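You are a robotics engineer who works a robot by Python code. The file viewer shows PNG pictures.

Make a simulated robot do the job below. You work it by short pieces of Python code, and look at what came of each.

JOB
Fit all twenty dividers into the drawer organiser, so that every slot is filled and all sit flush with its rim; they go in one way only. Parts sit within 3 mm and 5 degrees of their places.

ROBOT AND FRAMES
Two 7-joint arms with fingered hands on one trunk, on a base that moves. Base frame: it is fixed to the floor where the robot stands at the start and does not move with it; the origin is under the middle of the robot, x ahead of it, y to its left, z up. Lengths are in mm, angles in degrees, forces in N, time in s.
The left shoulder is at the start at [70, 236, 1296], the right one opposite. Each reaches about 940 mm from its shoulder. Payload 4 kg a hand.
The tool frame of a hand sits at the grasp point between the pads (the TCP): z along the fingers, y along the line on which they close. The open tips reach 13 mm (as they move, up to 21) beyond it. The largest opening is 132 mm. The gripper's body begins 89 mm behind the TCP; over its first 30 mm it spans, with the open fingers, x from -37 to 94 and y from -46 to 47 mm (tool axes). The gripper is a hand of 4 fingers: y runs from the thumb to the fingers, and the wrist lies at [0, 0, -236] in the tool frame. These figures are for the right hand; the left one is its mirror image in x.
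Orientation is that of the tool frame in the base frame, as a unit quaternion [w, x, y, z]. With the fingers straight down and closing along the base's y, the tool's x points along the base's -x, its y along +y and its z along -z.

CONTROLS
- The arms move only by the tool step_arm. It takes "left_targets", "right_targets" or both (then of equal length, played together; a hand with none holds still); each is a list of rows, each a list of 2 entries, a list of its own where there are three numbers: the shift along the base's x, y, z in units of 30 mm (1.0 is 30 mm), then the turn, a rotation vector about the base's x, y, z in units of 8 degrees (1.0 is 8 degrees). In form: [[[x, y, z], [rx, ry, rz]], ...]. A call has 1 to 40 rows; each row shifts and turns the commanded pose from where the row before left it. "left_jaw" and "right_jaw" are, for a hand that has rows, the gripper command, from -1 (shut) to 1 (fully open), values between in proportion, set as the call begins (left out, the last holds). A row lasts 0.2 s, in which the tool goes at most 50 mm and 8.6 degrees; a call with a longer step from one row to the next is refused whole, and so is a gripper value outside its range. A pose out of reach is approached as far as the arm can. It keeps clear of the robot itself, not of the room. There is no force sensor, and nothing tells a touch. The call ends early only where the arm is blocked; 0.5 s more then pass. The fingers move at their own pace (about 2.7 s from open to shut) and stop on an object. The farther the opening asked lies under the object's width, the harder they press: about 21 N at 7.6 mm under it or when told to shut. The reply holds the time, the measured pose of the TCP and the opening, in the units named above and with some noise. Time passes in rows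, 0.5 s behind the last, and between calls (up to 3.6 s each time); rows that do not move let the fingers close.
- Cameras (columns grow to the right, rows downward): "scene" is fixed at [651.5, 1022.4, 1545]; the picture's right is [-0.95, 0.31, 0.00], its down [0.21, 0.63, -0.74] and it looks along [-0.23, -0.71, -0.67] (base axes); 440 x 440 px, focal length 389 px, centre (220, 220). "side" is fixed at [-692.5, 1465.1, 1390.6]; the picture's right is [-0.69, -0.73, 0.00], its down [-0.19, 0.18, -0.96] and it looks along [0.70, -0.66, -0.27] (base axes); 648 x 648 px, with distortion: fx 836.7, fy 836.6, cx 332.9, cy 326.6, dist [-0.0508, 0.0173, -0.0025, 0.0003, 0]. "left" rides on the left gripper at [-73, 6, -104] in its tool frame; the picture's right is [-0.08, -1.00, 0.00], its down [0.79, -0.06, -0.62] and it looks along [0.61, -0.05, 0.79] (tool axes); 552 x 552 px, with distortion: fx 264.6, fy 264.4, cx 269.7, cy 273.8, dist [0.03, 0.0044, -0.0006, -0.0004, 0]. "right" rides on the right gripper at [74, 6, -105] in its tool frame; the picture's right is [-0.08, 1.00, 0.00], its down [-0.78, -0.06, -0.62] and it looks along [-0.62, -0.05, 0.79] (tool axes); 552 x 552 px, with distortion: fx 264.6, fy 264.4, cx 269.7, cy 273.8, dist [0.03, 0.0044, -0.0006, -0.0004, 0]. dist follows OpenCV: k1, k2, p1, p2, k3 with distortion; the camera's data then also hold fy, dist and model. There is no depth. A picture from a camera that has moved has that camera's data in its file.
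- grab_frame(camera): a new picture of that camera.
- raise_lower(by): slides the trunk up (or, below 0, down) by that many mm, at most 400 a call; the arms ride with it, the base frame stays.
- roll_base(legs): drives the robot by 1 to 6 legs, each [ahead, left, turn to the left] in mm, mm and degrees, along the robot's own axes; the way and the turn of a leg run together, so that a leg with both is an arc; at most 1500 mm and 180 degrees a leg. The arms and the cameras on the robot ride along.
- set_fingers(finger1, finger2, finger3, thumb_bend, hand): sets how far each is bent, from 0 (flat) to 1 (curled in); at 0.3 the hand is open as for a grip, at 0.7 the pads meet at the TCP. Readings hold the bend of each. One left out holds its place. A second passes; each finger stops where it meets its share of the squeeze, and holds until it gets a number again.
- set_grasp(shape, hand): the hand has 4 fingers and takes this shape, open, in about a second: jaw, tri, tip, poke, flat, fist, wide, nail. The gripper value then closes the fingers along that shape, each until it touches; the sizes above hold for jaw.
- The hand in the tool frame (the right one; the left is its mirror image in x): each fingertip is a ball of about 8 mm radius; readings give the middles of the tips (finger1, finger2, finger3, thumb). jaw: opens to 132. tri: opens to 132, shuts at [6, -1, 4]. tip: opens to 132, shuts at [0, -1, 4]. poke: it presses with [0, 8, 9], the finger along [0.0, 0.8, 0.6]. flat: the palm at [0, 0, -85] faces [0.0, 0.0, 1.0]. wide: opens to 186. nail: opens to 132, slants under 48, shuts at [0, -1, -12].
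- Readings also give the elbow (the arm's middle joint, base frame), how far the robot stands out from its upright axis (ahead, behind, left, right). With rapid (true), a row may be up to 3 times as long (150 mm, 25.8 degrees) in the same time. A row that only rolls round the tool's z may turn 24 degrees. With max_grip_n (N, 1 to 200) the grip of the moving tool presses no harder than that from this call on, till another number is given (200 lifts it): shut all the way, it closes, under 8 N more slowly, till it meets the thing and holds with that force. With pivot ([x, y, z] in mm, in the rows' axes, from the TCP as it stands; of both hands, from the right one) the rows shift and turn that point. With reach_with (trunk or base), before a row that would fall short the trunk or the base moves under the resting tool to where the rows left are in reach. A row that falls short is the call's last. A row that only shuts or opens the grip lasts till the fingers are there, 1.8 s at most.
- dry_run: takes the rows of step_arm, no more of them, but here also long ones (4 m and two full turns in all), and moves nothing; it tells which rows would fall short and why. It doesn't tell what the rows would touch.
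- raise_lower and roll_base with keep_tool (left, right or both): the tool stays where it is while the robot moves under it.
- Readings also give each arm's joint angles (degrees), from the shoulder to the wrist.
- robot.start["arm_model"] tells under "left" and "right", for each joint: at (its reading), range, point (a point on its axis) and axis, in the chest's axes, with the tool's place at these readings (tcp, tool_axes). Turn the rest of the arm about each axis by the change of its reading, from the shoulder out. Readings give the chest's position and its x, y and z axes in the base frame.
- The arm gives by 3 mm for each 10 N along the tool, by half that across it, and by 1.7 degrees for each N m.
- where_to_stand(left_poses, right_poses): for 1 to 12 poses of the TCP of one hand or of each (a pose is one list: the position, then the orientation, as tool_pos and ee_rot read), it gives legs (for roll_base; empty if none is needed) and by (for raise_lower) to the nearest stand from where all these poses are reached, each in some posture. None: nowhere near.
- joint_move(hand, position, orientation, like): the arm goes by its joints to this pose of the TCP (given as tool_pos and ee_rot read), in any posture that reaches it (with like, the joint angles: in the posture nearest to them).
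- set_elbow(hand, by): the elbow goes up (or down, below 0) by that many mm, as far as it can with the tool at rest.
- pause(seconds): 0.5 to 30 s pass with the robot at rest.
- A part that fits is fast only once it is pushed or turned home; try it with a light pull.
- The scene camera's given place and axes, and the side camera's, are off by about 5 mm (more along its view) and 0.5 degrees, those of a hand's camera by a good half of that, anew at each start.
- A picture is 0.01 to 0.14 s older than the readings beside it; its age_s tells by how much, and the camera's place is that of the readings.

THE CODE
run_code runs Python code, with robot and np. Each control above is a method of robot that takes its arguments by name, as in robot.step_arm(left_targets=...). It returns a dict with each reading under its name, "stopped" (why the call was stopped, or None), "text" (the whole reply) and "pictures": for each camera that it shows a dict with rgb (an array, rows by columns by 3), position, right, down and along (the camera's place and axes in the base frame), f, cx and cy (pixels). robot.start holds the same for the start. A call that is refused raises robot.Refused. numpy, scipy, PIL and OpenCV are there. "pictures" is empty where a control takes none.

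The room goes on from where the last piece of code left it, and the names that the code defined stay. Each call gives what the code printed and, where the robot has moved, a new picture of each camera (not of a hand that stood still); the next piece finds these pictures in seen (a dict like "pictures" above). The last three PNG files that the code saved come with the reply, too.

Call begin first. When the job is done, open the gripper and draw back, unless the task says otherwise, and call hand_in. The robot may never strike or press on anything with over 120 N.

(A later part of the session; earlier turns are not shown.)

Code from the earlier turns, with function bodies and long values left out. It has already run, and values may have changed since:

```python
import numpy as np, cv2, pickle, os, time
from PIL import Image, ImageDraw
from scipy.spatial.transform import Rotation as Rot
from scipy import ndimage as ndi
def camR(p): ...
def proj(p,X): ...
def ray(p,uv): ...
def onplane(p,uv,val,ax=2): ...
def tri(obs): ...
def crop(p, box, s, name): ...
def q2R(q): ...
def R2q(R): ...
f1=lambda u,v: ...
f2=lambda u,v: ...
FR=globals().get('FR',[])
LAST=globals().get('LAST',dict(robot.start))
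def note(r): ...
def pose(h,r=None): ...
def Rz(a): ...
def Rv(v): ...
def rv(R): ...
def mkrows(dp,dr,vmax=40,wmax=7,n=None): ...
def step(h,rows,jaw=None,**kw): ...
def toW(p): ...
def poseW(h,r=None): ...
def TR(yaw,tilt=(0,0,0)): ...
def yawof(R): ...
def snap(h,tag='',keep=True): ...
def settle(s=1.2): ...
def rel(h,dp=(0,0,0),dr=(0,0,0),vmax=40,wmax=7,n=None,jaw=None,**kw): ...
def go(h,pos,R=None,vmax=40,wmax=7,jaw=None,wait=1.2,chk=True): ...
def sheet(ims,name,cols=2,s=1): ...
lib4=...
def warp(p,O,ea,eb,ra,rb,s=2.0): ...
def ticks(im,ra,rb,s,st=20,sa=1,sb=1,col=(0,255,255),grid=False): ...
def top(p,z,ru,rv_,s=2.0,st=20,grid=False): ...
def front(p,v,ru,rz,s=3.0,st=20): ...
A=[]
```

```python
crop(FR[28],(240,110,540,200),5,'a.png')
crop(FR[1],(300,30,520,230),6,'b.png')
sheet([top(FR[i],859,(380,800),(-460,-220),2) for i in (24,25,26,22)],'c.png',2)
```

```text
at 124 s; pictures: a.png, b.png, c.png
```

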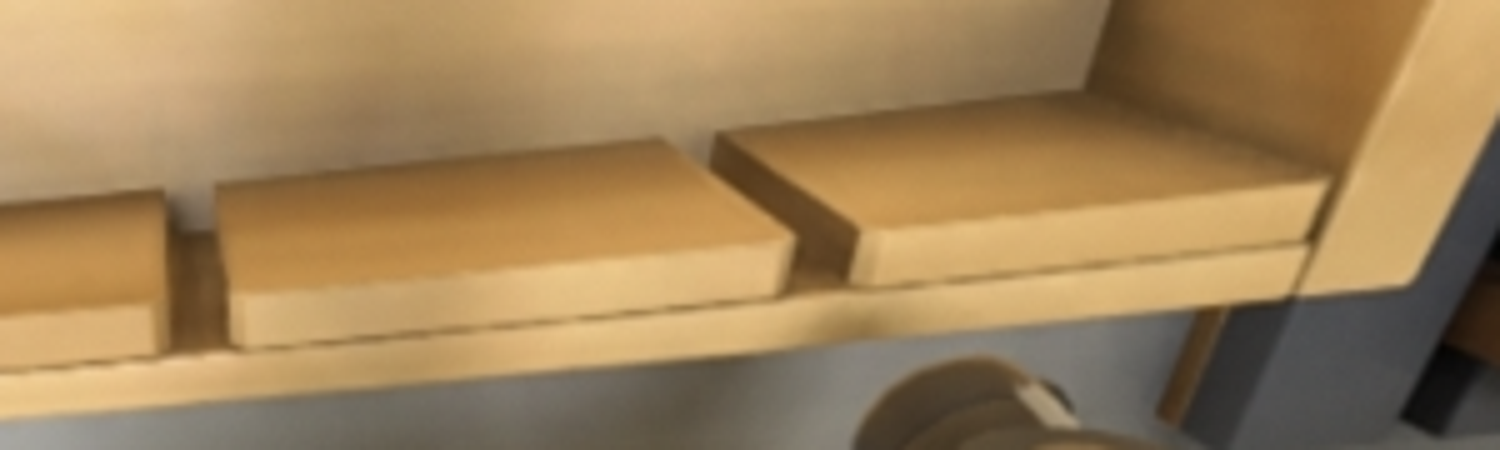

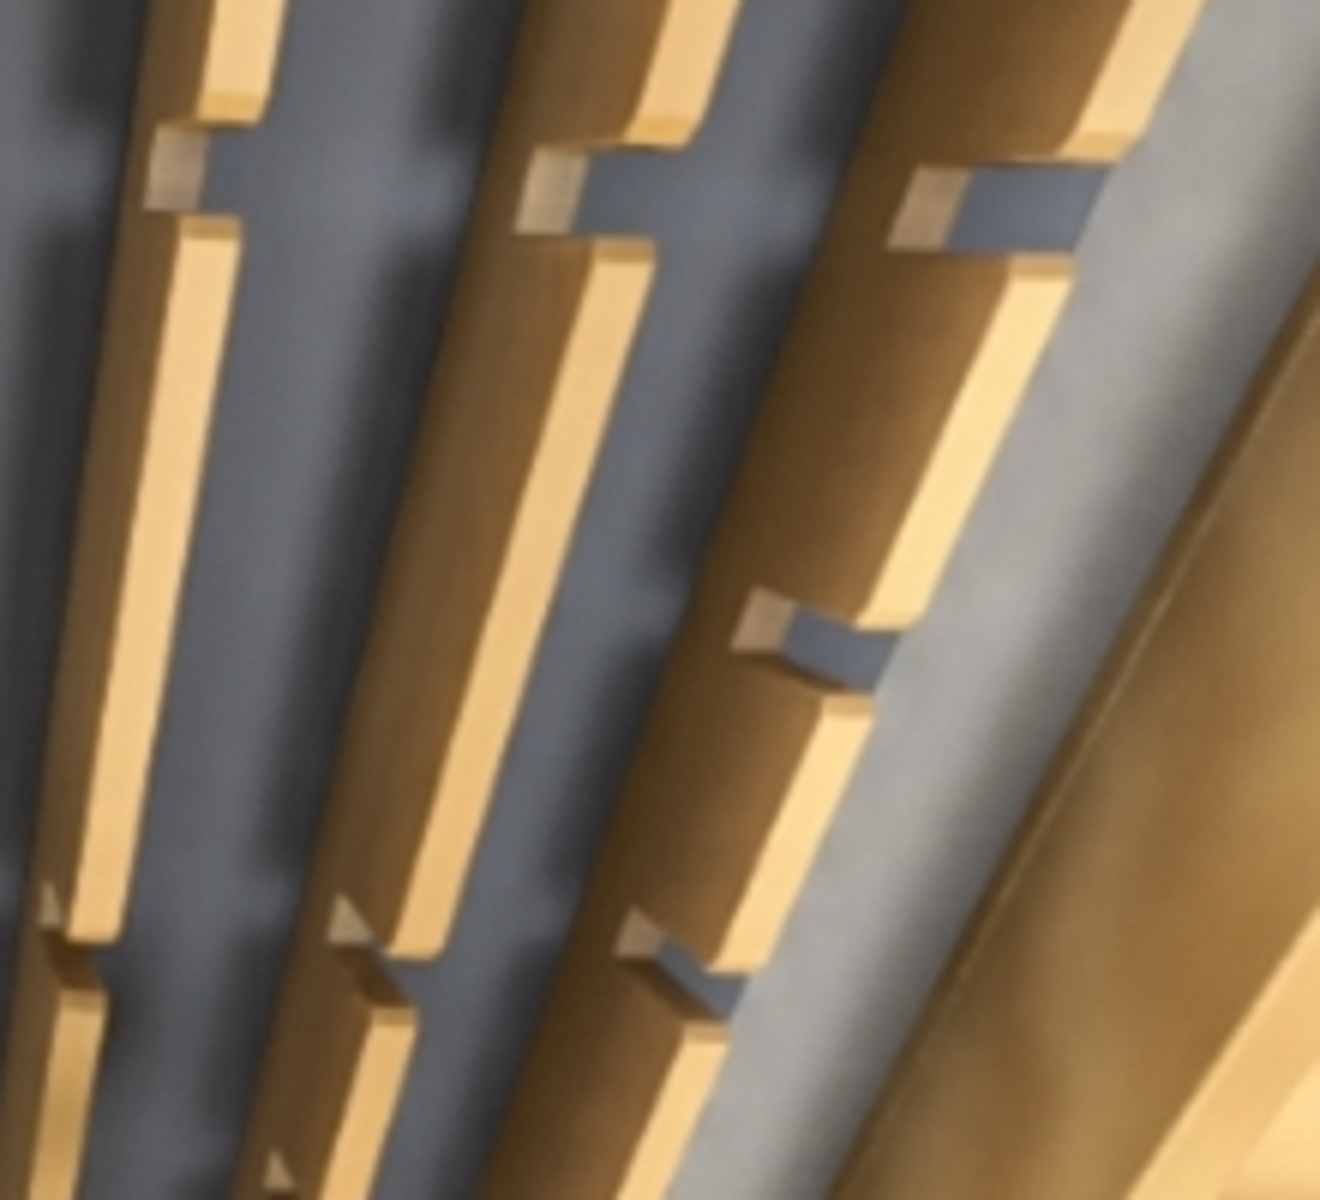

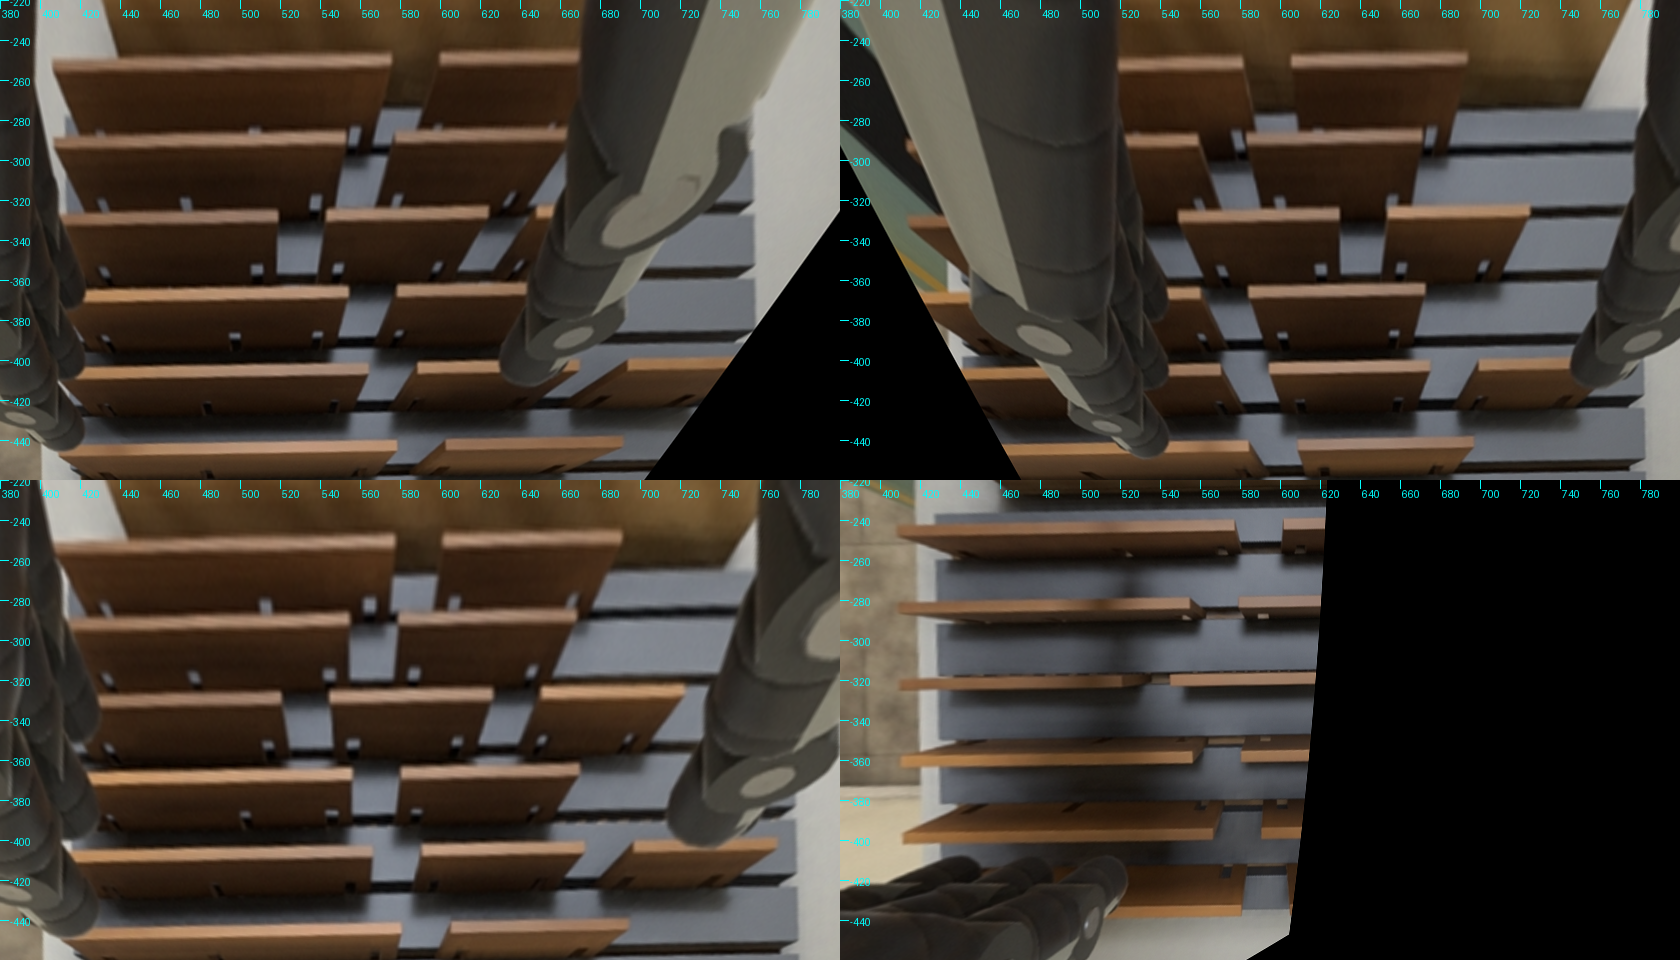

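```python
lib5 = r'''
def prism(poly,ax,lo,hi):
    """convex polygon in (other axis, z) extruded along ax (0 or 1)"""
    poly=np.asarray(poly,float); n=len(poly); V=np.zeros((2*n,3))
    V[:n,1-ax]=V[n:,1-ax]=poly[:,0]; V[:n,2]=V[n:,2]=poly[:,1]; V[:n,ax]=lo; V[n:,ax]=hi
    return V
def rect(a0,a1,z0,z1): return [(a0,z0),(a1,z0),(a1,z1),(a0,z1)]
def tooth(a0,a1,zb,zt,c0,c1,cz=None):
    s=np.sign(zt-zb); P=[(a0,zb),(a1,zb)]
    P+=[(a1,zt-s*(cz or c1)),(a1-c1,zt)] if c1 else [(a1,zt)]
    P+=[(a0+c0,zt),(a0,zt-s*(cz or c0))] if c0 else [(a0,zt)]
    return P
def comb(a0,a1,cs,w,zb,zt,ch,ax,lo,hi,cz=None):
    e=[a0]+[x for c in sorted(cs) for x in(c-w/2,c+w/2)]+[a1]; n=len(cs)+1
    return [prism(tooth(e[2*i],e[2*i+1],zb,zt,ch if i>0 else 0,ch if i<n-1 else 0,cz),ax,lo,hi) for i in range(n)]
def cols(p): return [p['c%d'%i] for i in range(1,7)]
def m_tray(p):
    Ao,Bo,Ai,Bi,As,H=p['Ao'],p['Bo'],p['Ai'],p['Bi'],p['As'],p['H']; zb=-H-p['fl']
    M=[prism(rect(-Ao,Ao,zb,-H),1,-Bo,Bo),prism(rect(-Ao,Ao,-H,0),1,Bi,Bo),prism(rect(-Ao,Ao,-H,0),1,-Bo,-Bi),
       prism(rect(-Ao,-As,-H,0),1,-Bi,Bi),prism(rect(As,Ao,-H,0),1,-Bi,Bi),prism(rect(Ai,As,-H,-p['hs']),1,-Bi,Bi)]
    M+=comb(-Bi,Bi,cols(p),p['w'],-H,0,p['ch'],0,-As,-Ai,p['cz'])+comb(-Bi,Bi,cols(p),p['w'],-p['hs'],0,p['ch'],0,Ai,As,p['cz'])
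    return M
def rowx(p,r): return (r-4.5)*p['pitch']
def m_long(p,rows):
    L,t,h,nd=p['L'],p['t']/2,p['h'],p['nd']
    return [prism(rect(-L,L-p['lug'],-h,-p['hl']),1,-t,t),prism(rect(-L,L,-p['hl'],-nd),1,-t,t)]+comb(-L,L,[rowx(p,r) for r in rows],p['nw'],-nd,0,p['ch'],1,-t,t,p['cz'])
def m_short(p,cs):
    c=np.array([p['c%d'%i] for i in cs]); c=c-(c.max()+c.min())/2; L=c.max()+p['oh']; t=p['ts']/2; z=-(p['h']-p['sd'])
    return [prism(rect(-L,L,z,0),1,-t,t)]+comb(-L,L,c,p['sw'],z,-p['h'],p['ch'],1,-t,t,p['cz'])
def m_rack(p):
    A,B,g=p['RA'],p['RB'],p['gw']
    return [prism(rect(-A,A,-p['gd']-p['rb'],-p['gd']),1,-B,B)]+comb(-B,B,[(i-2.5)*p['gp'] for i in range(6)],g,-p['gd'],0,0,0,-A,A)
# local x of a long one: lug at +x, rows counted from the near wall; local x of a short one: along the tray's +b (to the left)
LONG={'L1':[1,2,3,4,5,6,8],'L2':[1,2,3,4,6,7,8],'L3':[3,5,7,8],'L4':[1,3,6,8],'L5':[1,2,4,6,7,8],'L6':[1,3,5,7,8]}
SHORT={'A1':[3,4,5],'A2':[5,6],'B1':[1,2,3],'B2':[5,6],'C1':[4,5],'C2':[3,4],'C3':[1,2],'D1':[1,2,3],'D2':[5,6],'E1':[2,3,4],'E2':[3,4],'E3':[1,2],'F1':[3,4,5],'F2':[5,6]}
PK=('u','v','z','yaw','pit','rol')
def opose(p,n): 
    return np.array([p[n+'.u'],p[n+'.v'],p[n+'.z']]), Rot.from_euler('ZYX',[p[n+'.yaw'],p[n+'.pit'],p[n+'.rol']],degrees=True).as_matrix()
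def setpose(p,n,t,R):
    e=Rot.from_matrix(R).as_euler('ZYX',degrees=True)
    for k,x in zip(PK,list(t)+list(e)): p[n+'.'+k]=float(x)
def mesh(p,n):
    if n=='T': return m_tray(p)
    if n in('RL','RR'): return m_rack(p)
    if n in LONG: return m_long(p,LONG[n])
    return m_short(p,SHORT[n])
def verts(p,n):
    t,R=opose(p,n); return np.vstack(mesh(p,n))@R.T+t
def geom(p,names):
    G=[]
    for n in names:
        t,R=opose(p,n); M=mesh(p,n); E=[]; PL=np.zeros((len(M),8,4)); PL[...,3]=1e9; PL[...,2]=1e-9; ID=np.zeros((len(M),8),int); o=0; keys={}
        for m,V in enumerate(M):
            k=len(V)//2; c=V.mean(0); ex=V[k]-V[0]; ex/=np.linalg.norm(ex)
            N=[(ex,V[k]),(-ex,V[0])]
            for i in range(k):
                j=(i+1)%k; E+=[(o+i,o+j),(o+k+i,o+k+j),(o+i,o+k+i)]
                nn=np.cross(V[j]-V[i],ex); nn/=np.linalg.norm(nn)
                if nn@(V[i]-c)<0: nn=-nn
                N.append((nn,V[i]))
            for i,(nn,x) in enumerate(N):
                nw=R@nn; PL[m,i,:3]=nw; PL[m,i,3]=nw@(R@x+t)
                ID[m,i]=keys.setdefault(tuple(np.round(np.r_[nn,nn@x],2)+0.0),len(keys))
            o+=2*k
        Vl=np.vstack(M); G.append(dict(n=n,V=Vl@R.T+t,E=np.array(E),PL=PL,ID=ID,t=t,R=R,lo=Vl.min(0)-.01,hi=Vl.max(0)+.01))
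    return G
def cast(G,o,D):
    T=np.full(len(D),1e6); I=np.full(len(D),-1)
    for gi,g in enumerate(G):
        ol=(o-g['t'])@g['R']; Dl=D@g['R']; Dl[np.abs(Dl)<1e-9]=1e-9
        a=(g['lo']-ol)/Dl; b=(g['hi']-ol)/Dl; tn=np.minimum(a,b).max(1); tf=np.maximum(a,b).min(1)
        ix=np.where((tn<tf)&(tf>0)&(tn<T))[0]
        if not len(ix): continue
        PL=g['PL']; den=np.einsum('nk,mpk->nmp',D[ix],PL[...,:3]); den[np.abs(den)<1e-14]=1e-14
        tt=(PL[...,3]-PL[...,:3]@o)[None]/den
        te=np.where(den<0,tt,-1e18); tx=np.where(den>0,tt,1e18).min(2); k=te.argmax(2); te=te.max(2)
        te[(te>tx)|(te<0)]=1e7; m=te.argmin(1); ar=np.arange(len(ix)); tb=te[ar,m]; ok=tb<T[ix]
        T[ix[ok]]=tb[ok]; I[ix[ok]]=gi*1000+g['ID'][m,k[ar,m]][ok]
    return T,I
def polymask(P,grow=3):
    m=np.zeros((552,552),np.uint8)
    for q in P: cv2.fillPoly(m,[np.array(q,np.int32)],1)
    return cv2.dilate(m,np.ones((2*grow+1,2*grow+1),np.uint8))>0
MASK={'left_open':polymask([[(0,510),(38,470),(38,295),(25,275),(28,258),(50,250),(62,210),(90,195),(112,190),(130,205),(128,235),(140,245),(140,270),(150,280),(145,355),(162,395),(170,436),(260,432),(345,440),(362,380),(387,320),(388,265),(405,253),(430,258),(447,282),(445,312),(460,335),(450,360),(445,475),(510,552),(0,552)]]),
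 'right_open':polymask([[(0,545),(70,478),(70,360),(61,335),(82,305),(80,275),(100,255),(120,245),(143,258),(143,320),(165,380),(180,450),(250,434),(365,440),(372,405),(393,350),(388,275),(398,262),(398,238),(412,228),(410,190),(435,180),(455,190),(482,203),(480,235),(520,255),(510,285),(510,475),(552,520),(552,552),(0,552)]])}
def fcam(p,f):
    """camera with mount correction and per-frame correction; pixel index convention"""
    q=dict(f); R=camR(f); t=np.array(f['position'],float); c=f['cam']
    t=t+R@np.array([p.get(c+'.t%d'%i,0) for i in range(3)]); R=R@Rv([p.get(c+'.r%d'%i,0) for i in range(3)])
    k='f%d'%f.get('id',-1)
    t=t+np.array([p.get(k+'.t%d'%i,0) for i in range(3)]); R=Rv([p.get(k+'.r%d'%i,0) for i in range(3)])@R
    q['position']=t; q['right'],q['down'],q['along']=R.T; q['cx']=f['cx']-.5; q['cy']=f['cy']-.5
    return q
def samples(G,c,use=None,sp=3.0,clear=2.0):
    S=[]; H,W=c['rgb'].shape[:2]; o=c['position']; al=c['along']
    for gi,g in enumerate(G):
        if use is not None and g['n'] not in use: continue
        A,B=g['V'][g['E'][:,0]],g['V'][g['E'][:,1]]
        d=np.linalg.norm((A+B)/2-o,axis=1); n=np.maximum(1,(np.linalg.norm(A-B,axis=1)*c['f']/d/sp)).astype(int)
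        e=np.repeat(np.arange(len(n)),n); fr=(np.concatenate([np.arange(k) for k in n])+.5)/n[e]
        X=A[e]+(B-A)[e]*fr[:,None]; z=(X-o)@al; ok=(z>10)&(z>0.5*np.linalg.norm(X-o,axis=1))
        e,fr,X=e[ok],fr[ok],X[ok]; d=(B-A)[e]; ln=np.linalg.norm(d,axis=1); d=d/ln[:,None]
        uv=proj(c,X); tg=proj(c,X+d*.1)-uv; sc=np.linalg.norm(tg,axis=1)*10; tg/=(sc[:,None]/10+1e-12)
        ok=(uv[:,0]>5)&(uv[:,0]<W-6)&(uv[:,1]>5)&(uv[:,1]<H-6)&(np.minimum(fr,1-fr)*ln*sc>1.4)
        if c.get('mask') is not None:
            ii=np.clip(np.round(uv).astype(int),0,W-1); ok&=~c['mask'][ii[:,1],ii[:,0]]
        S.append((np.full(ok.sum(),gi),g['E'][e[ok]],fr[ok],X[ok],uv[ok],tg[ok]))
    gi,E,fr,X,uv,tg=[np.concatenate(x) for x in zip(*S)]
    D=X-o; d=np.linalg.norm(D,axis=1); T,_=cast(G,o,D/d[:,None]); ok=T>d-0.4
    gi,E,fr,X,uv,tg=[x[ok] for x in(gi,E,fr,X,uv,tg)]
    nr=np.c_[-tg[:,1],tg[:,0]]; offs=np.array([-clear,-.15,.15,clear])
    _,I=cast(G,o,ray(c,(uv[:,None]+nr[:,None]*offs[None,:,None]).reshape(-1,2))); I=I.reshape(-1,4)
    vis=I[:,1]!=I[:,2]; good=(I[:,0]==I[:,1])&(I[:,2]==I[:,3])
    return {k:x[vis] for k,x in dict(gi=gi,E=E,fr=fr,X=X,uv=uv,tg=tg,nr=nr,good=good).items()}
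def measure(c,S,rng=3.0,minc=5.0):
    im=c['rgb'].astype(np.float32); st=.25; s=np.arange(-rng-1.5,rng+1.51,st); pr=0
    for k in(-1,0,1):
        P=(S['uv'][:,None]+S['nr'][:,None]*s[None,:,None]+S['tg'][:,None]*k).astype(np.float32)
        pr=pr+cv2.remap(im,P[...,0],P[...,1],cv2.INTER_CUBIC)/3
    d=ndi.gaussian_filter1d(pr,2.0,axis=1,order=1,mode='nearest')/st; g=np.linalg.norm(d,axis=2)
    pk=np.zeros_like(g,bool); pk[:,1:-1]=(g[:,1:-1]>=g[:,:-2])&(g[:,1:-1]>g[:,2:]); pk&=(np.abs(s)<=rng)[None]
    sc=np.where(pk,g*np.exp(-.5*(s/(rng*.7))**2)[None],0); k=np.clip(sc.argmax(1),1,len(s)-2); ar=np.arange(len(k))
    a,b,cc=g[ar,k-1],g[ar,k],g[ar,k+1]; off=s[k]+st*np.clip(.5*(a-cc)/(a-2*b+cc-1e-9),-1,1)
    S['off']=off; S['g']=b; S['ok']=S['good']&(sc.max(1)>0)&(b>minc)
    lum=pr.mean(2); l0=lum[ar,np.clip(k-6,0,len(s)-1)]; l1=lum[ar,np.clip(k+6,0,len(s)-1)]; S['con']=(l1-l0)/(l1+l0+1)
    return S
def overlay(p,f,names,s=2,box=None,use=None,meas=False):
    c=fcam(p,f); G=geom(p,names); S=samples(G,c,use,sp=4.0/s if s>2 else 2.5)
    box=box or (0,0,c['rgb'].shape[1],c['rgb'].shape[0])
    im=Image.fromarray(c['rgb']).crop(box); im=im.resize((int(im.width*s),int(im.height*s)),Image.BICUBIC); d=ImageDraw.Draw(im)
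    for uv,gd in zip(S['uv'],S['good']):
        x,y=(uv-box[:2]+.5)*s-.5; d.rectangle([x-.4,y-.4,x+.6,y+.6],fill=(0,255,255) if gd else (255,0,255))
    return im
'''
open('lib5.py','w').write(lib5); exec(lib5)
M=dict(Ao=177,Bo=229,Ai=162,Bi=217,As=169.5,H=44,fl=6,hs=22,w=6.6,ch=1.5,cz=1.5,pitch=36,L=168,t=6,ts=6,h=44,nd=22,lug=7,hl=22,nw=6.6,sw=6.6,sd=22,oh=12,RA=212,RB=116,gw=7,gd=12,rb=4,gp=38.7)
for i,c in enumerate([205,157,81,23,-66,-131]): M['c%d'%(i+1)]=c-38.0
def sp(n,u,v,z,yaw):
    for k,x in zip(PK,(u,v,z,yaw,0,0)): M[n+'.'+k]=float(x)
sp('T',602,41.5,859,1.1); sp('RL',588,440,826,1.1); sp('RR',608,-340,826,1.1)
for i,(n,rev) in enumerate([('L1',1),('L2',1),('L3',0),('L4',0),('L5',0),('L6',1)]): sp(n,589.5-i*.75,343+38.6*i,859,1.1+180*rev)
for n,(a,b,row,rev) in dict(A1=(408,577,0,0),A2=(602,691,0,0),B1=(408,555,1,1),B2=(579,668,1,0),C1=(409,521,2,0),C2=(545,627,2,0),C3=(651,723,2,0),D1=(409,557,3,0),D2=(581,670,3,0),E1=(410,567,4,0),E2=(591,673,4,0),E3=(697,769,4,0),F1=(411,581,5,0),F2=(605,694,5,0)).items():
    u=(a+b)/2; sp(n,u,-243-38.7*row+(u-600)*.019,859,1.1+180*rev)
ALL=['T','RL','RR']+list(LONG)+list(SHORT)
for f in FR: f['mask']=MASK[f['cam']+'_open']
t0=time.time()
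sheet([overlay(M,FR[i],ALL,1.5) for i in (0,9,15,26)],'a.png',2); print(time.time()-t0, os.cpu_count())
```

```text
<string>:58: RuntimeWarning: invalid value encountered in divide
<string>:102: RuntimeWarning: invalid value encountered in divide
5.315046072006226 2
at 124 s; pictures: a.png
```

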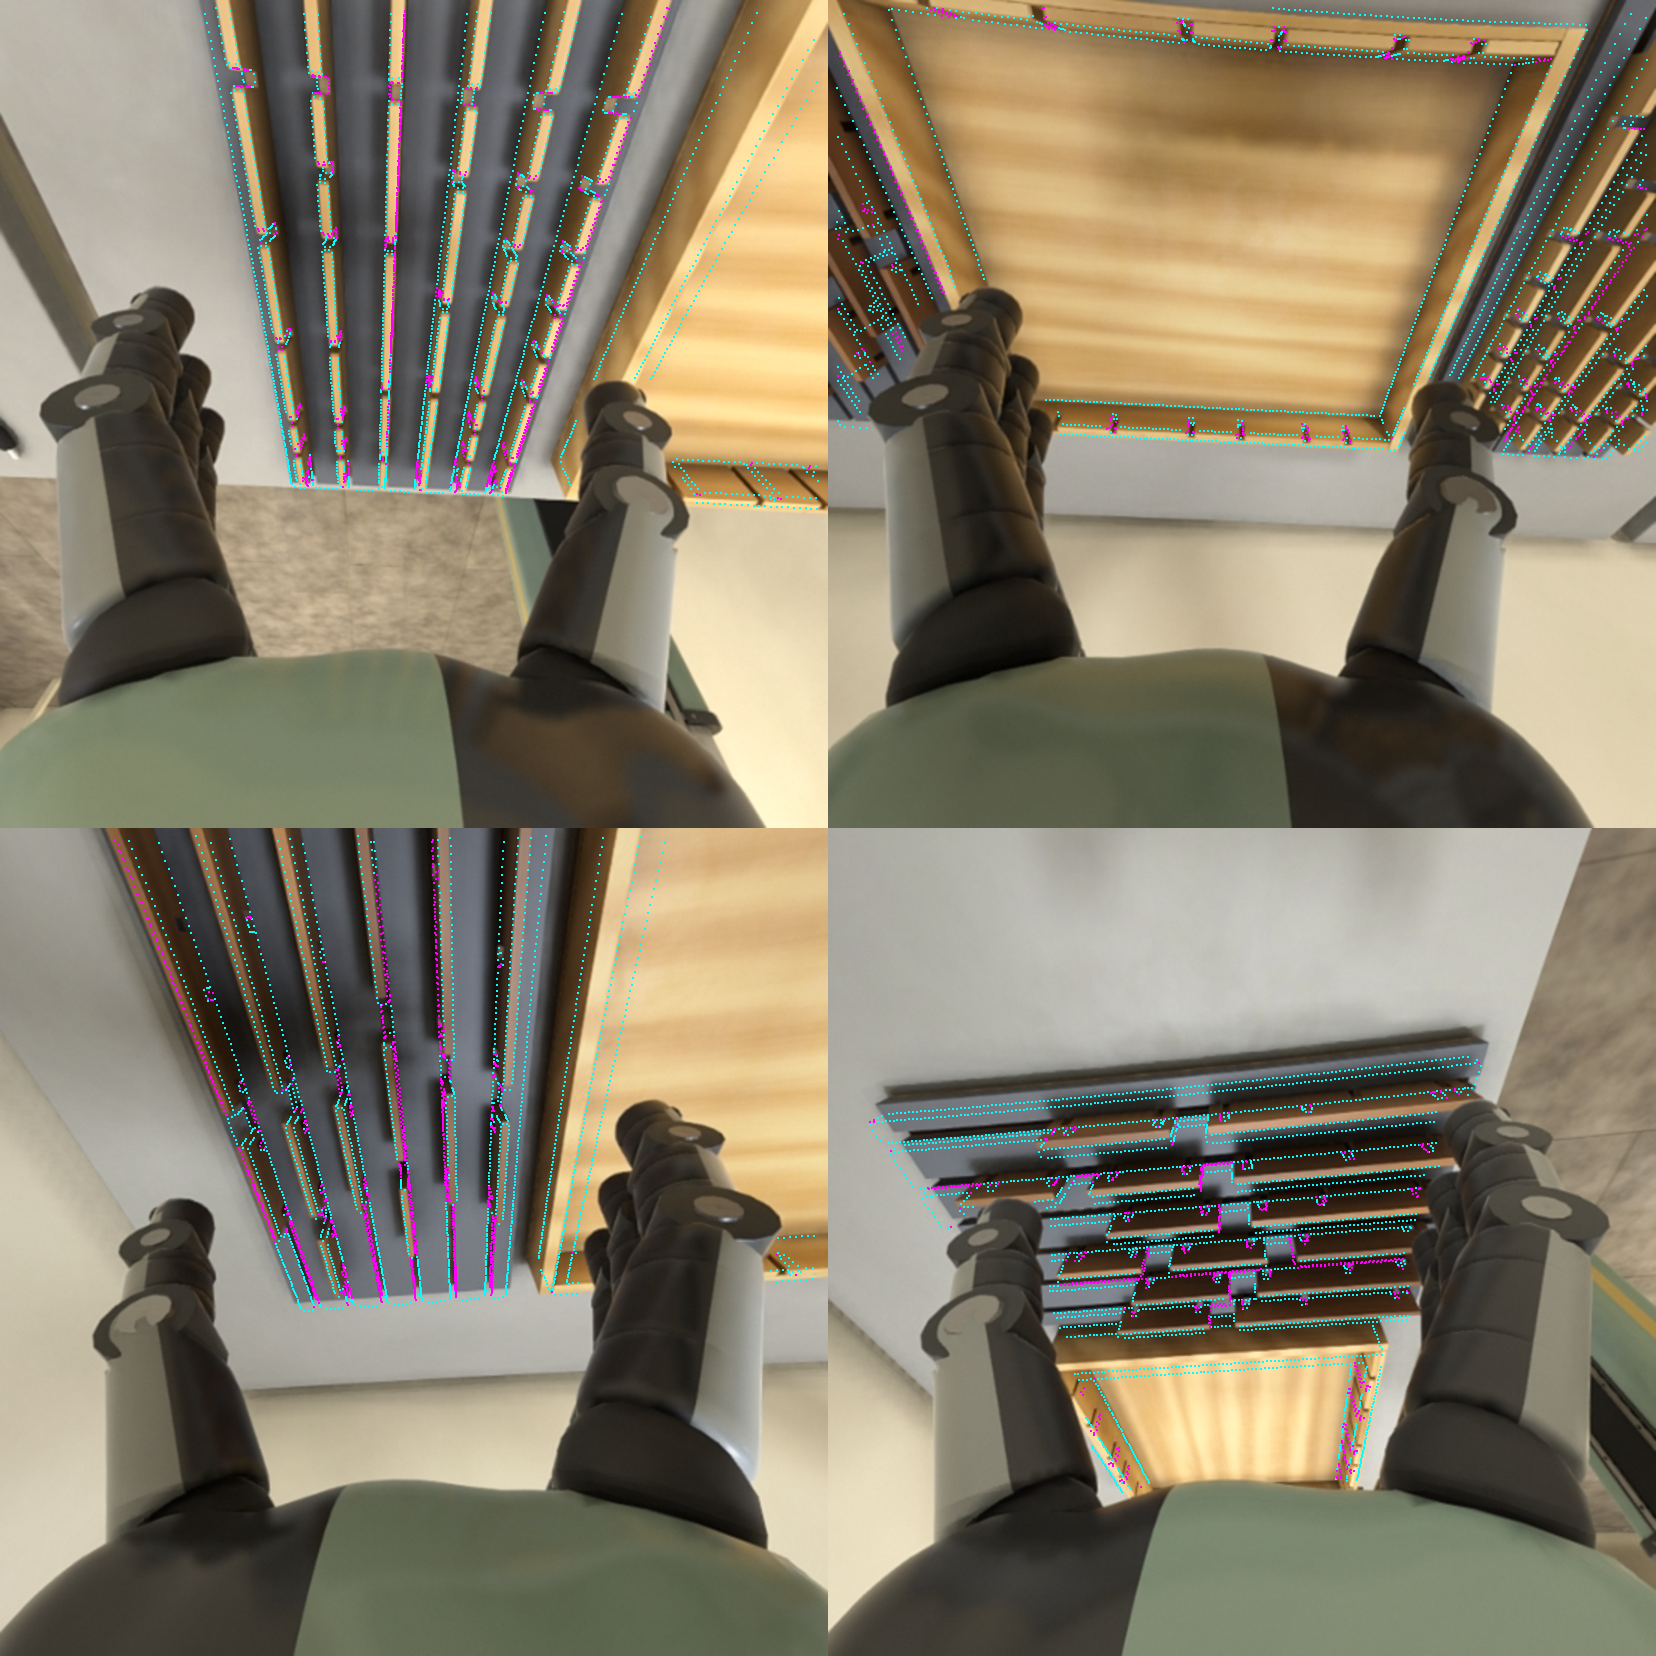

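```python
src=open('lib5.py').read()
src=src.replace("prism(rect(-L,L,-p['hl'],-nd),1,-t,t)]+comb","]+comb").replace("rect(-L,L-p['lug'],-h,-p['hl'])","rect(-L,L-p['lug'],-h,-nd)")
src=src.replace("Vl=np.vstack(M); G.append(dict(n=n,","Vl=np.vstack(M); G.append(dict(n=n,top=keys.get((0.,0.,1.,0.),-5) if n[0]!='R' else -5,")
src=src.replace("return {k:x[vis] for k,x in dict(gi=gi,","tp=np.array([i*1000+g['top'] for i,g in enumerate(G)])[gi]; pol=(I[:,2]==tp)*1-(I[:,1]==tp)*1\n    return {k:x[vis] for k,x in dict(pol=pol,gi=gi,")
src=src.replace("def measure(c,S,rng=3.0,minc=5.0):","def measure(c,S,rng=3.0,minc=5.0,polar=False):")
src=src.replace("    pk=np.zeros_like(g,bool)","    if polar: g=np.maximum(0,(d@np.array([1,1,-1.]))*S['pol'][:,None]); S['good']=S['pol']!=0\n    pk=np.zeros_like(g,bool)")
open('lib5.py','w').write(src); exec(src)
lib6 = r'''
def collect(p,frames,names,use=None,rng=3.0,sp=3.0,polar=False,clear=2.0,minc=5.0):
    G=geom(p,names); D=[]
    for f in frames:
        c=fcam(p,f); S=samples(G,c,use,sp,clear)
        if not len(S['gi']): continue
        S=measure(c,S,rng,minc,polar); S={k:x[S['ok']] for k,x in S.items()}
        if not len(S['gi']): continue
        S['m']=S['uv']+S['nr']*S['off'][:,None]; S['f']=f; D.append(S)
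    return D
def solve(p,D,names,free,scale=.5,it=4,prior=None,hook=None,base=None):
    """free: dict name->prior sigma (about base value or present value)"""
    p=dict(p); K=list(free); base=base or {}; x0=np.array([base.get(k,p.get(k,0.)) for k in K]); sg=np.array([free[k] for k in K]); hook=hook or (lambda q:q)
    used=sorted(set(np.concatenate([S['gi'] for S in D])))
    iscam=lambda k:k.split('.')[0] in('left','right','scene','side') or (k[0]=='f' and k[1].isdigit())
    for _ in range(it+1):
        ph=hook(p); V={g:verts(ph,names[g]) for g in used}; dV={g:[] for g in used}
        if _<it:
          for j,k in enumerate(K):
            if iscam(k): continue
            q=dict(p); q[k]=q.get(k,0)+1e-3; q=hook(q); ch=[a for a in q if q[a]!=ph.get(a)]
            for g in used:
                if any(('.' not in a) or a.split('.')[0]==names[g] for a in ch):
                    d=(verts(q,names[g])-V[g])*1e3
                    if np.abs(d).max()>1e-6: dV[g].append((j,d))
        A=np.diag(1/sg**2); x=np.array([p.get(k,0.) for k in K]); b=(x0-x)/sg**2; allr=[]
        for S in D:
            f=S['f']; c=fcam(p,f); X=np.zeros((len(S['gi']),3)); fr=S['fr'][:,None]
            for g in np.unique(S['gi']):
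                m=S['gi']==g; X[m]=V[g][S['E'][m,0]]*(1-fr[m])+V[g][S['E'][m,1]]*fr[m]
            res=lambda c,X:((proj(c,X)-S['m'])*S['nr']).sum(1)
            r0=res(c,X); r=r0-p.get(f['cam']+'.bias',0)*S['con']; S['r']=r; allr.append(r)
            if _==it: continue
            JX=np.stack([(res(c,X+e*1e-3)-r0)*1e3 for e in np.eye(3)],1); J=np.zeros((len(r),len(K)))
            for g in np.unique(S['gi']):
                m=S['gi']==g; e0,e1,ff,jx=S['E'][m,0],S['E'][m,1],fr[m],JX[m]
                for j,d in dV[g]: J[m,j]=((d[e0]*(1-ff)+d[e1]*ff)*jx).sum(1)
            for j,k in enumerate(K):
                if k.split('.')[0] in(f['cam'],'f%d'%f.get('id',-1)):
                    if k.endswith('bias'): J[:,j]=-S['con']; continue
                    q=dict(p); q[k]=q.get(k,0)+1e-3; J[:,j]=(res(fcam(q,f),X)-r0)*1e3
            w=np.minimum(S['g']/20,1)/(1+(r/scale)**2)**(2 if scale<1 else 1)/max(scale,.5)**2*S.get('w',1)*.25
            A+=J.T@(J*w[:,None]); b-=J.T@(w*r)
        if _==it: break
        dx=np.linalg.solve(A,b); sd=np.sqrt(np.diag(np.linalg.inv(A)))
        for k,v in zip(K,x+dx): p[k]=float(v)
    r=np.concatenate(allr)
    return hook(p),dict(n=len(r),med=float(np.median(np.abs(r))),inl=float((np.abs(r)<.7).mean()),sd=dict(zip(K,sd)))
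def camfree(c,t=3,r=.4): return {**{c+'.t%d'%i:t for i in range(3)},**{c+'.r%d'%i:r for i in range(3)}}
def posefree(n,keys=PK,t=5,r=2): return {n+'.'+k:(t if k in'uvz' else r) for k in keys}
def show(p,keys): print(' '.join('%s=%.2f'%(k,p.get(k,0)) for k in keys))
def ps(p,n): print(n,np.array([p[n+'.'+k] for k in PK]))
'''
open('lib6.py','w').write(lib6); exec(lib6)
WOOD=['T']+list(LONG)+list(SHORT)
def hk(q):
    q=dict(q)
    for n in list(LONG)+list(SHORT): q[n+'.z']=q['D.z']
    return q
M['D.z']=859.
free={**camfree('left'),**camfree('right'),**posefree('T',PK[:4]),'D.z':5,'Ao':3,'Bo':3}
for n in WOOD[1:]: free.update(posefree(n,('u','v')))
zero={k:0 for k in {**camfree('left'),**camfree('right')}}
t0=time.time()
for rng,sc in [(12,3),(8,2),(5,1.2)]:
    D=collect(M,FR,WOOD,rng=rng,sp=8,polar=True,minc=10)
    M,inf=solve(M,D,WOOD,free,sc,4,hook=hk,base=zero)
    print(rng,inf['n'],inf['med'],inf['inl'],time.time()-t0); show(M,zero); ps(M,'T'); show(M,['D.z','Ao','Bo'])
sheet([overlay(M,FR[i],WOOD,1.5) for i in (0,9,15,26)],'a.png',2)
```

```text
12 9446 0.6473838726896204 0.5305949608299809 3.208739995956421
left.t0=0.82 left.t1=-3.57 left.t2=-3.73 left.r0=-0.25 left.r1=-0.19 left.r2=0.00 right.t0=1.51 right.t1=-1.24 right.t2=-0.32 right.r0=-0.36 right.r1=-0.01 right.r2=-0.07
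T [599.88  38.98 859.71   0.94   0.     0.  ]
D.z=854.70 Ao=177.15 Bo=230.23
8 9312 0.5936881843360347 0.5662585910652921 6.617837429046631
left.t0=1.24 left.t1=-4.71 left.t2=-4.35 left.r0=-0.24 left.r1=-0.28 left.r2=-0.02 right.t0=1.44 right.t1=-2.52 right.t2=-0.04 right.r0=-0.38 right.r1=0.00 right.r2=-0.06
T [599.18  39.05 859.41   0.88   0.     0.  ]
D.z=852.93 Ao=176.85 Bo=229.67
5 8844 0.5287595781916232 0.6250565355042967 9.248681783676147
left.t0=1.37 left.t1=-5.27 left.t2=-4.12 left.r0=-0.20 left.r1=-0.30 left.r2=-0.04 right.t0=1.65 right.t1=-3.20 right.t2=0.96 right.r0=-0.36 right.r1=-0.04 right.r2=-0.06
T [598.91  39.29 859.12   0.88   0.     0.  ]
D.z=851.73 Ao=176.47 Bo=228.98
at 124 s; pictures: a.png
```

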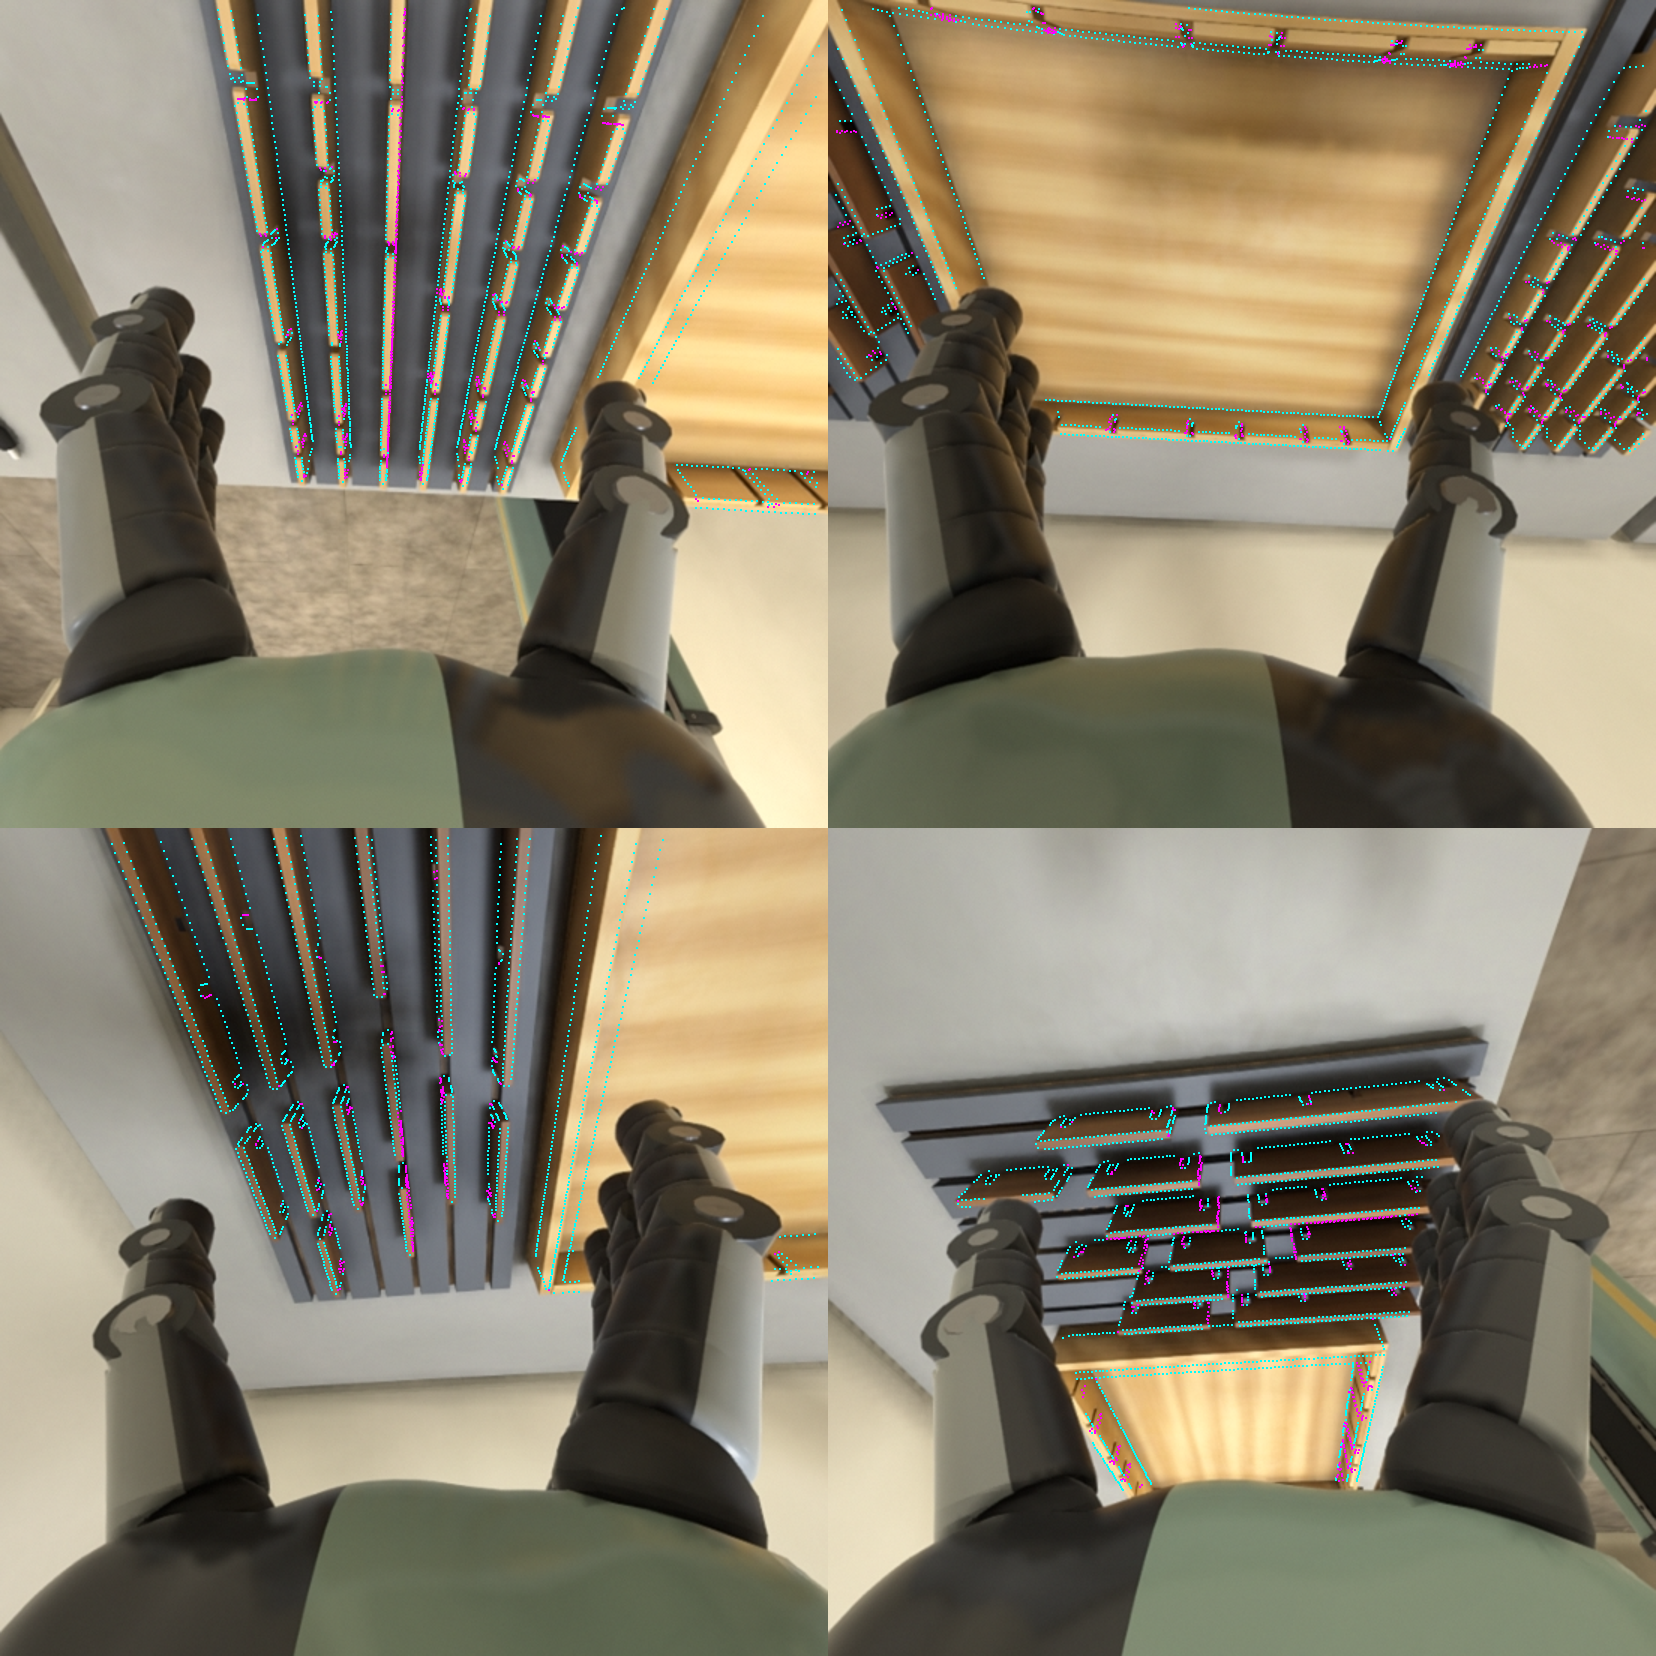

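```python
Z={}
sheet([top(fcam(Z,FR[i]),866,(400,800),(-210,290),1.05,st=50,grid=True) for i in (0,9,11,10,29,31,30,14)],'a.png',4)
```

```text
at 124 s; pictures: a.png
```

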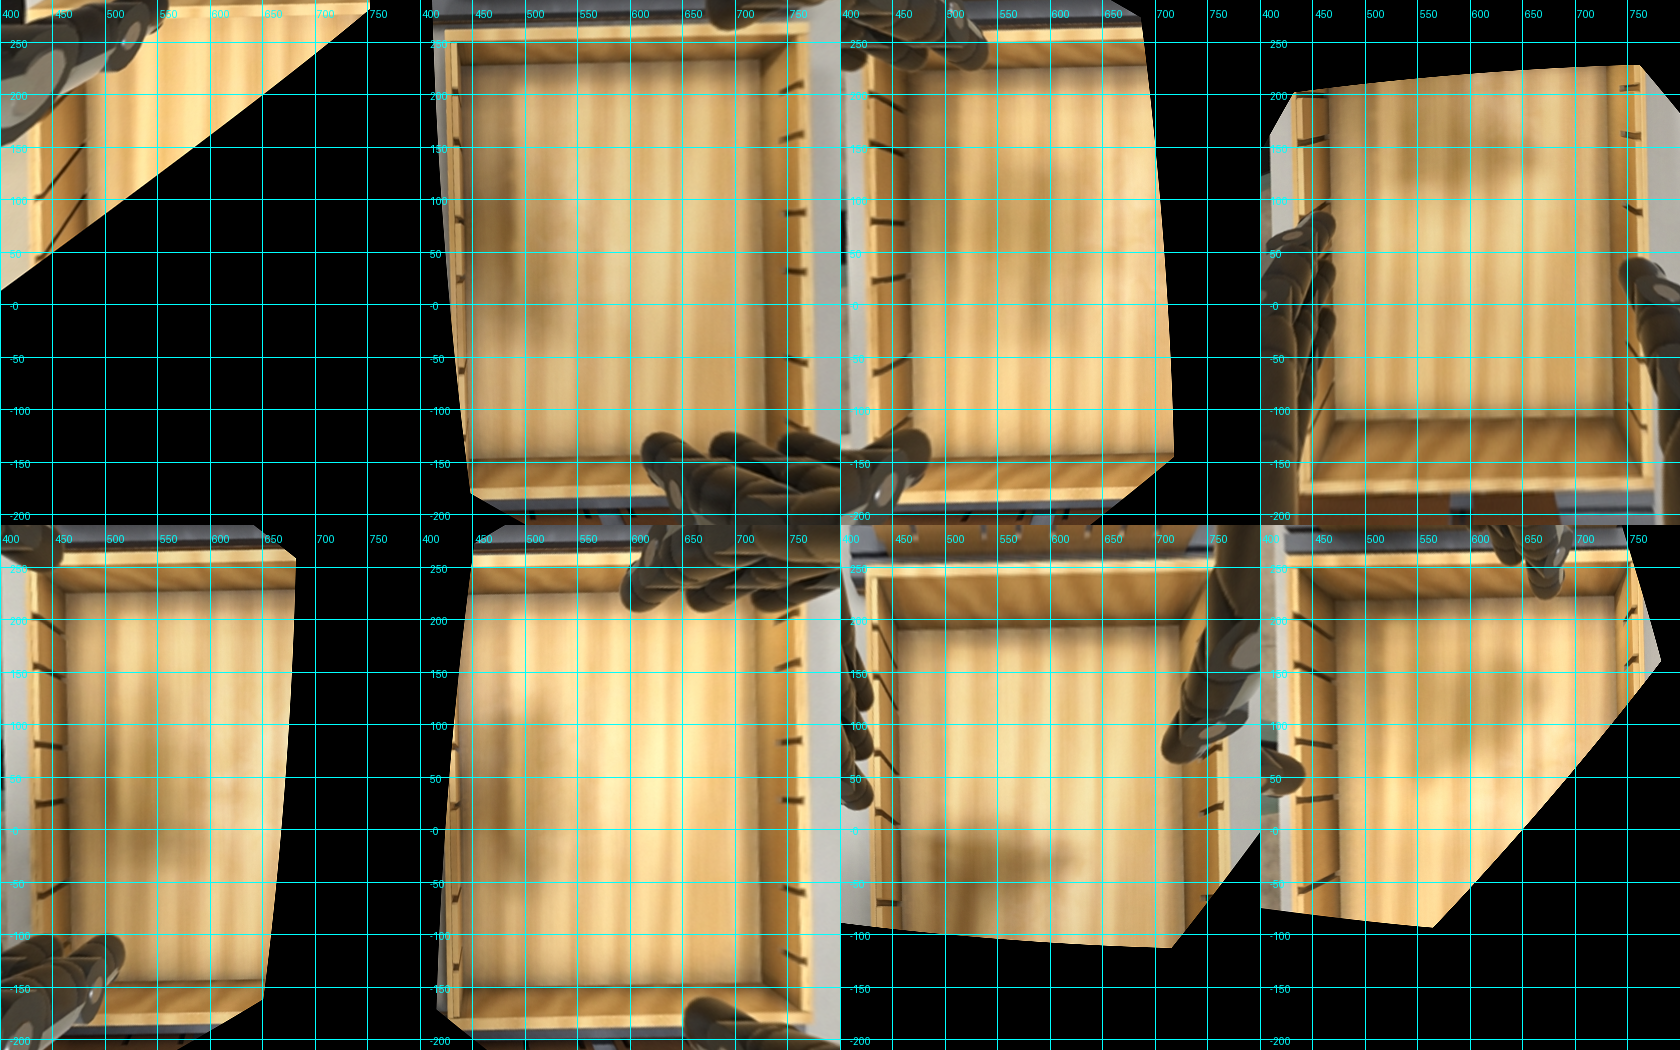

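```python
M['T.z']=852.; M.update(Bo=234,Bi=222,Ao=180,Ai=165,As=173,L=171.5,pitch=36.8); M['T.u']=599.; M['F1.yaw']=181.1
for i in range(1,7): M['c%d'%i]*=1.018
for n in ('RL','RR'): M[n+'.z']=820.
free.update({k:3 for k in('Bi','Ai','L')}); free.update({'c%d'%i:3 for i in range(1,7)}); free['pitch']=1; free['oh']=2
for n in LONG: free[n+'.yaw']=1
for rng,sc in [(10,3),(7,2),(5,1.2),(4,.8)]:
    D=collect(M,FR,WOOD,rng=rng,sp=6,polar=True,minc=10)
    M,inf=solve(M,D,WOOD,free,sc,4,hook=hk,base=zero)
    print(rng,inf['n'],inf['med'],inf['inl']); show(M,zero); ps(M,'T'); show(M,['D.z','Ao','Bo','Ai','Bi','L','pitch','oh']+['c%d'%i for i in range(1,7)])
print([(S['f']['id'],round(float(np.median(np.abs(S['r']))),2)) for S in D])
sheet([overlay(M,FR[i],WOOD,1.5) for i in (0,9,15,26)],'a.png',2)
```

```text
10 12981 0.5206057189375892 0.6596564209228873
left.t0=1.83 left.t1=-5.14 left.t2=-5.81 left.r0=0.02 left.r1=-0.36 left.r2=-0.11 right.t0=1.26 right.t1=-2.93 right.t2=0.41 right.r0=-0.14 right.r1=0.03 right.r2=-0.07
T [600.44  38.86 850.64   1.07   0.     0.  ]
D.z=850.75 Ao=181.61 Bo=235.73 Ai=169.63 Bi=223.81 L=174.44 pitch=37.69 oh=12.10 c1=172.36 c2=122.91 c3=45.21 c4=-14.24 c5=-105.47 c6=-172.94
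7 13037 0.4830437324266137 0.6898826417120503
left.t0=1.83 left.t1=-5.82 left.t2=-5.30 left.r0=0.01 left.r1=-0.35 left.r2=-0.11 right.t0=1.30 right.t1=-3.43 right.t2=1.11 right.r0=-0.13 right.r1=0.02 right.r2=-0.07
T [600.47  38.9  849.67   1.09   0.     0.  ]
D.z=849.90 Ao=181.71 Bo=235.77 Ai=169.94 Bi=223.94 L=175.04 pitch=37.77 oh=12.02 c1=173.34 c2=123.58 c3=45.68 c4=-13.98 c5=-105.53 c6=-173.21
5 12972 0.45698310079832616 0.7126117792167745
left.t0=1.79 left.t1=-6.78 left.t2=-4.21 left.r0=-0.00 left.r1=-0.34 left.r2=-0.13 right.t0=1.40 right.t1=-4.33 right.t2=2.16 right.r0=-0.15 right.r1=0.00 right.r2=-0.07
T [600.44  38.97 848.26   1.11   0.     0.  ]
D.z=848.56 Ao=181.69 Bo=235.81 Ai=170.02 Bi=223.98 L=175.01 pitch=37.77 oh=11.90 c1=174.10 c2=124.07 c3=46.16 c4=-13.71 c5=-105.42 c6=-173.46
4 12918 0.37549753716602924 0.7260411828456418
left.t0=1.59 left.t1=-6.67 left.t2=-4.56 left.r0=-0.03 left.r1=-0.28 left.r2=-0.17 right.t0=1.85 right.t1=-4.14 right.t2=1.86 right.r0=-0.18 right.r1=-0.07 right.r2=-0.09
T [600.34  39.01 848.6    1.13   0.     0.  ]
D.z=849.06 Ao=181.67 Bo=235.88 Ai=170.09 Bi=223.91 L=174.97 pitch=37.77 oh=11.95 c1=174.09 c2=124.32 c3=46.36 c4=-13.53 c5=-105.26 c6=-173.32
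[(0, 0.2), (1, 0.18), (2, 0.24), (3, 0.29), (4, 0.69), (5, 0.24), (6, 0.34), (7, 2.31), (8, 0.35), (9, 0.32), (10, 0.29), (11, 0.82), (12, 0.31), (13, 1.15), (14, 0.17), (15, 0.53), (16, 0.38), (17, 1.49), (18, 0.27), (19, 0.51), (20, 0.89), (21, 0.45), (22, 0.23), (23, 0.16), (24, 0.9), (25, 0.29), (26, 0.37), (27, 0.46), (28, 0.47), (29, 0.22), (30, 0.4), (31, 0.42), (32, 0.33)]
at 124 s; pictures: a.png
```

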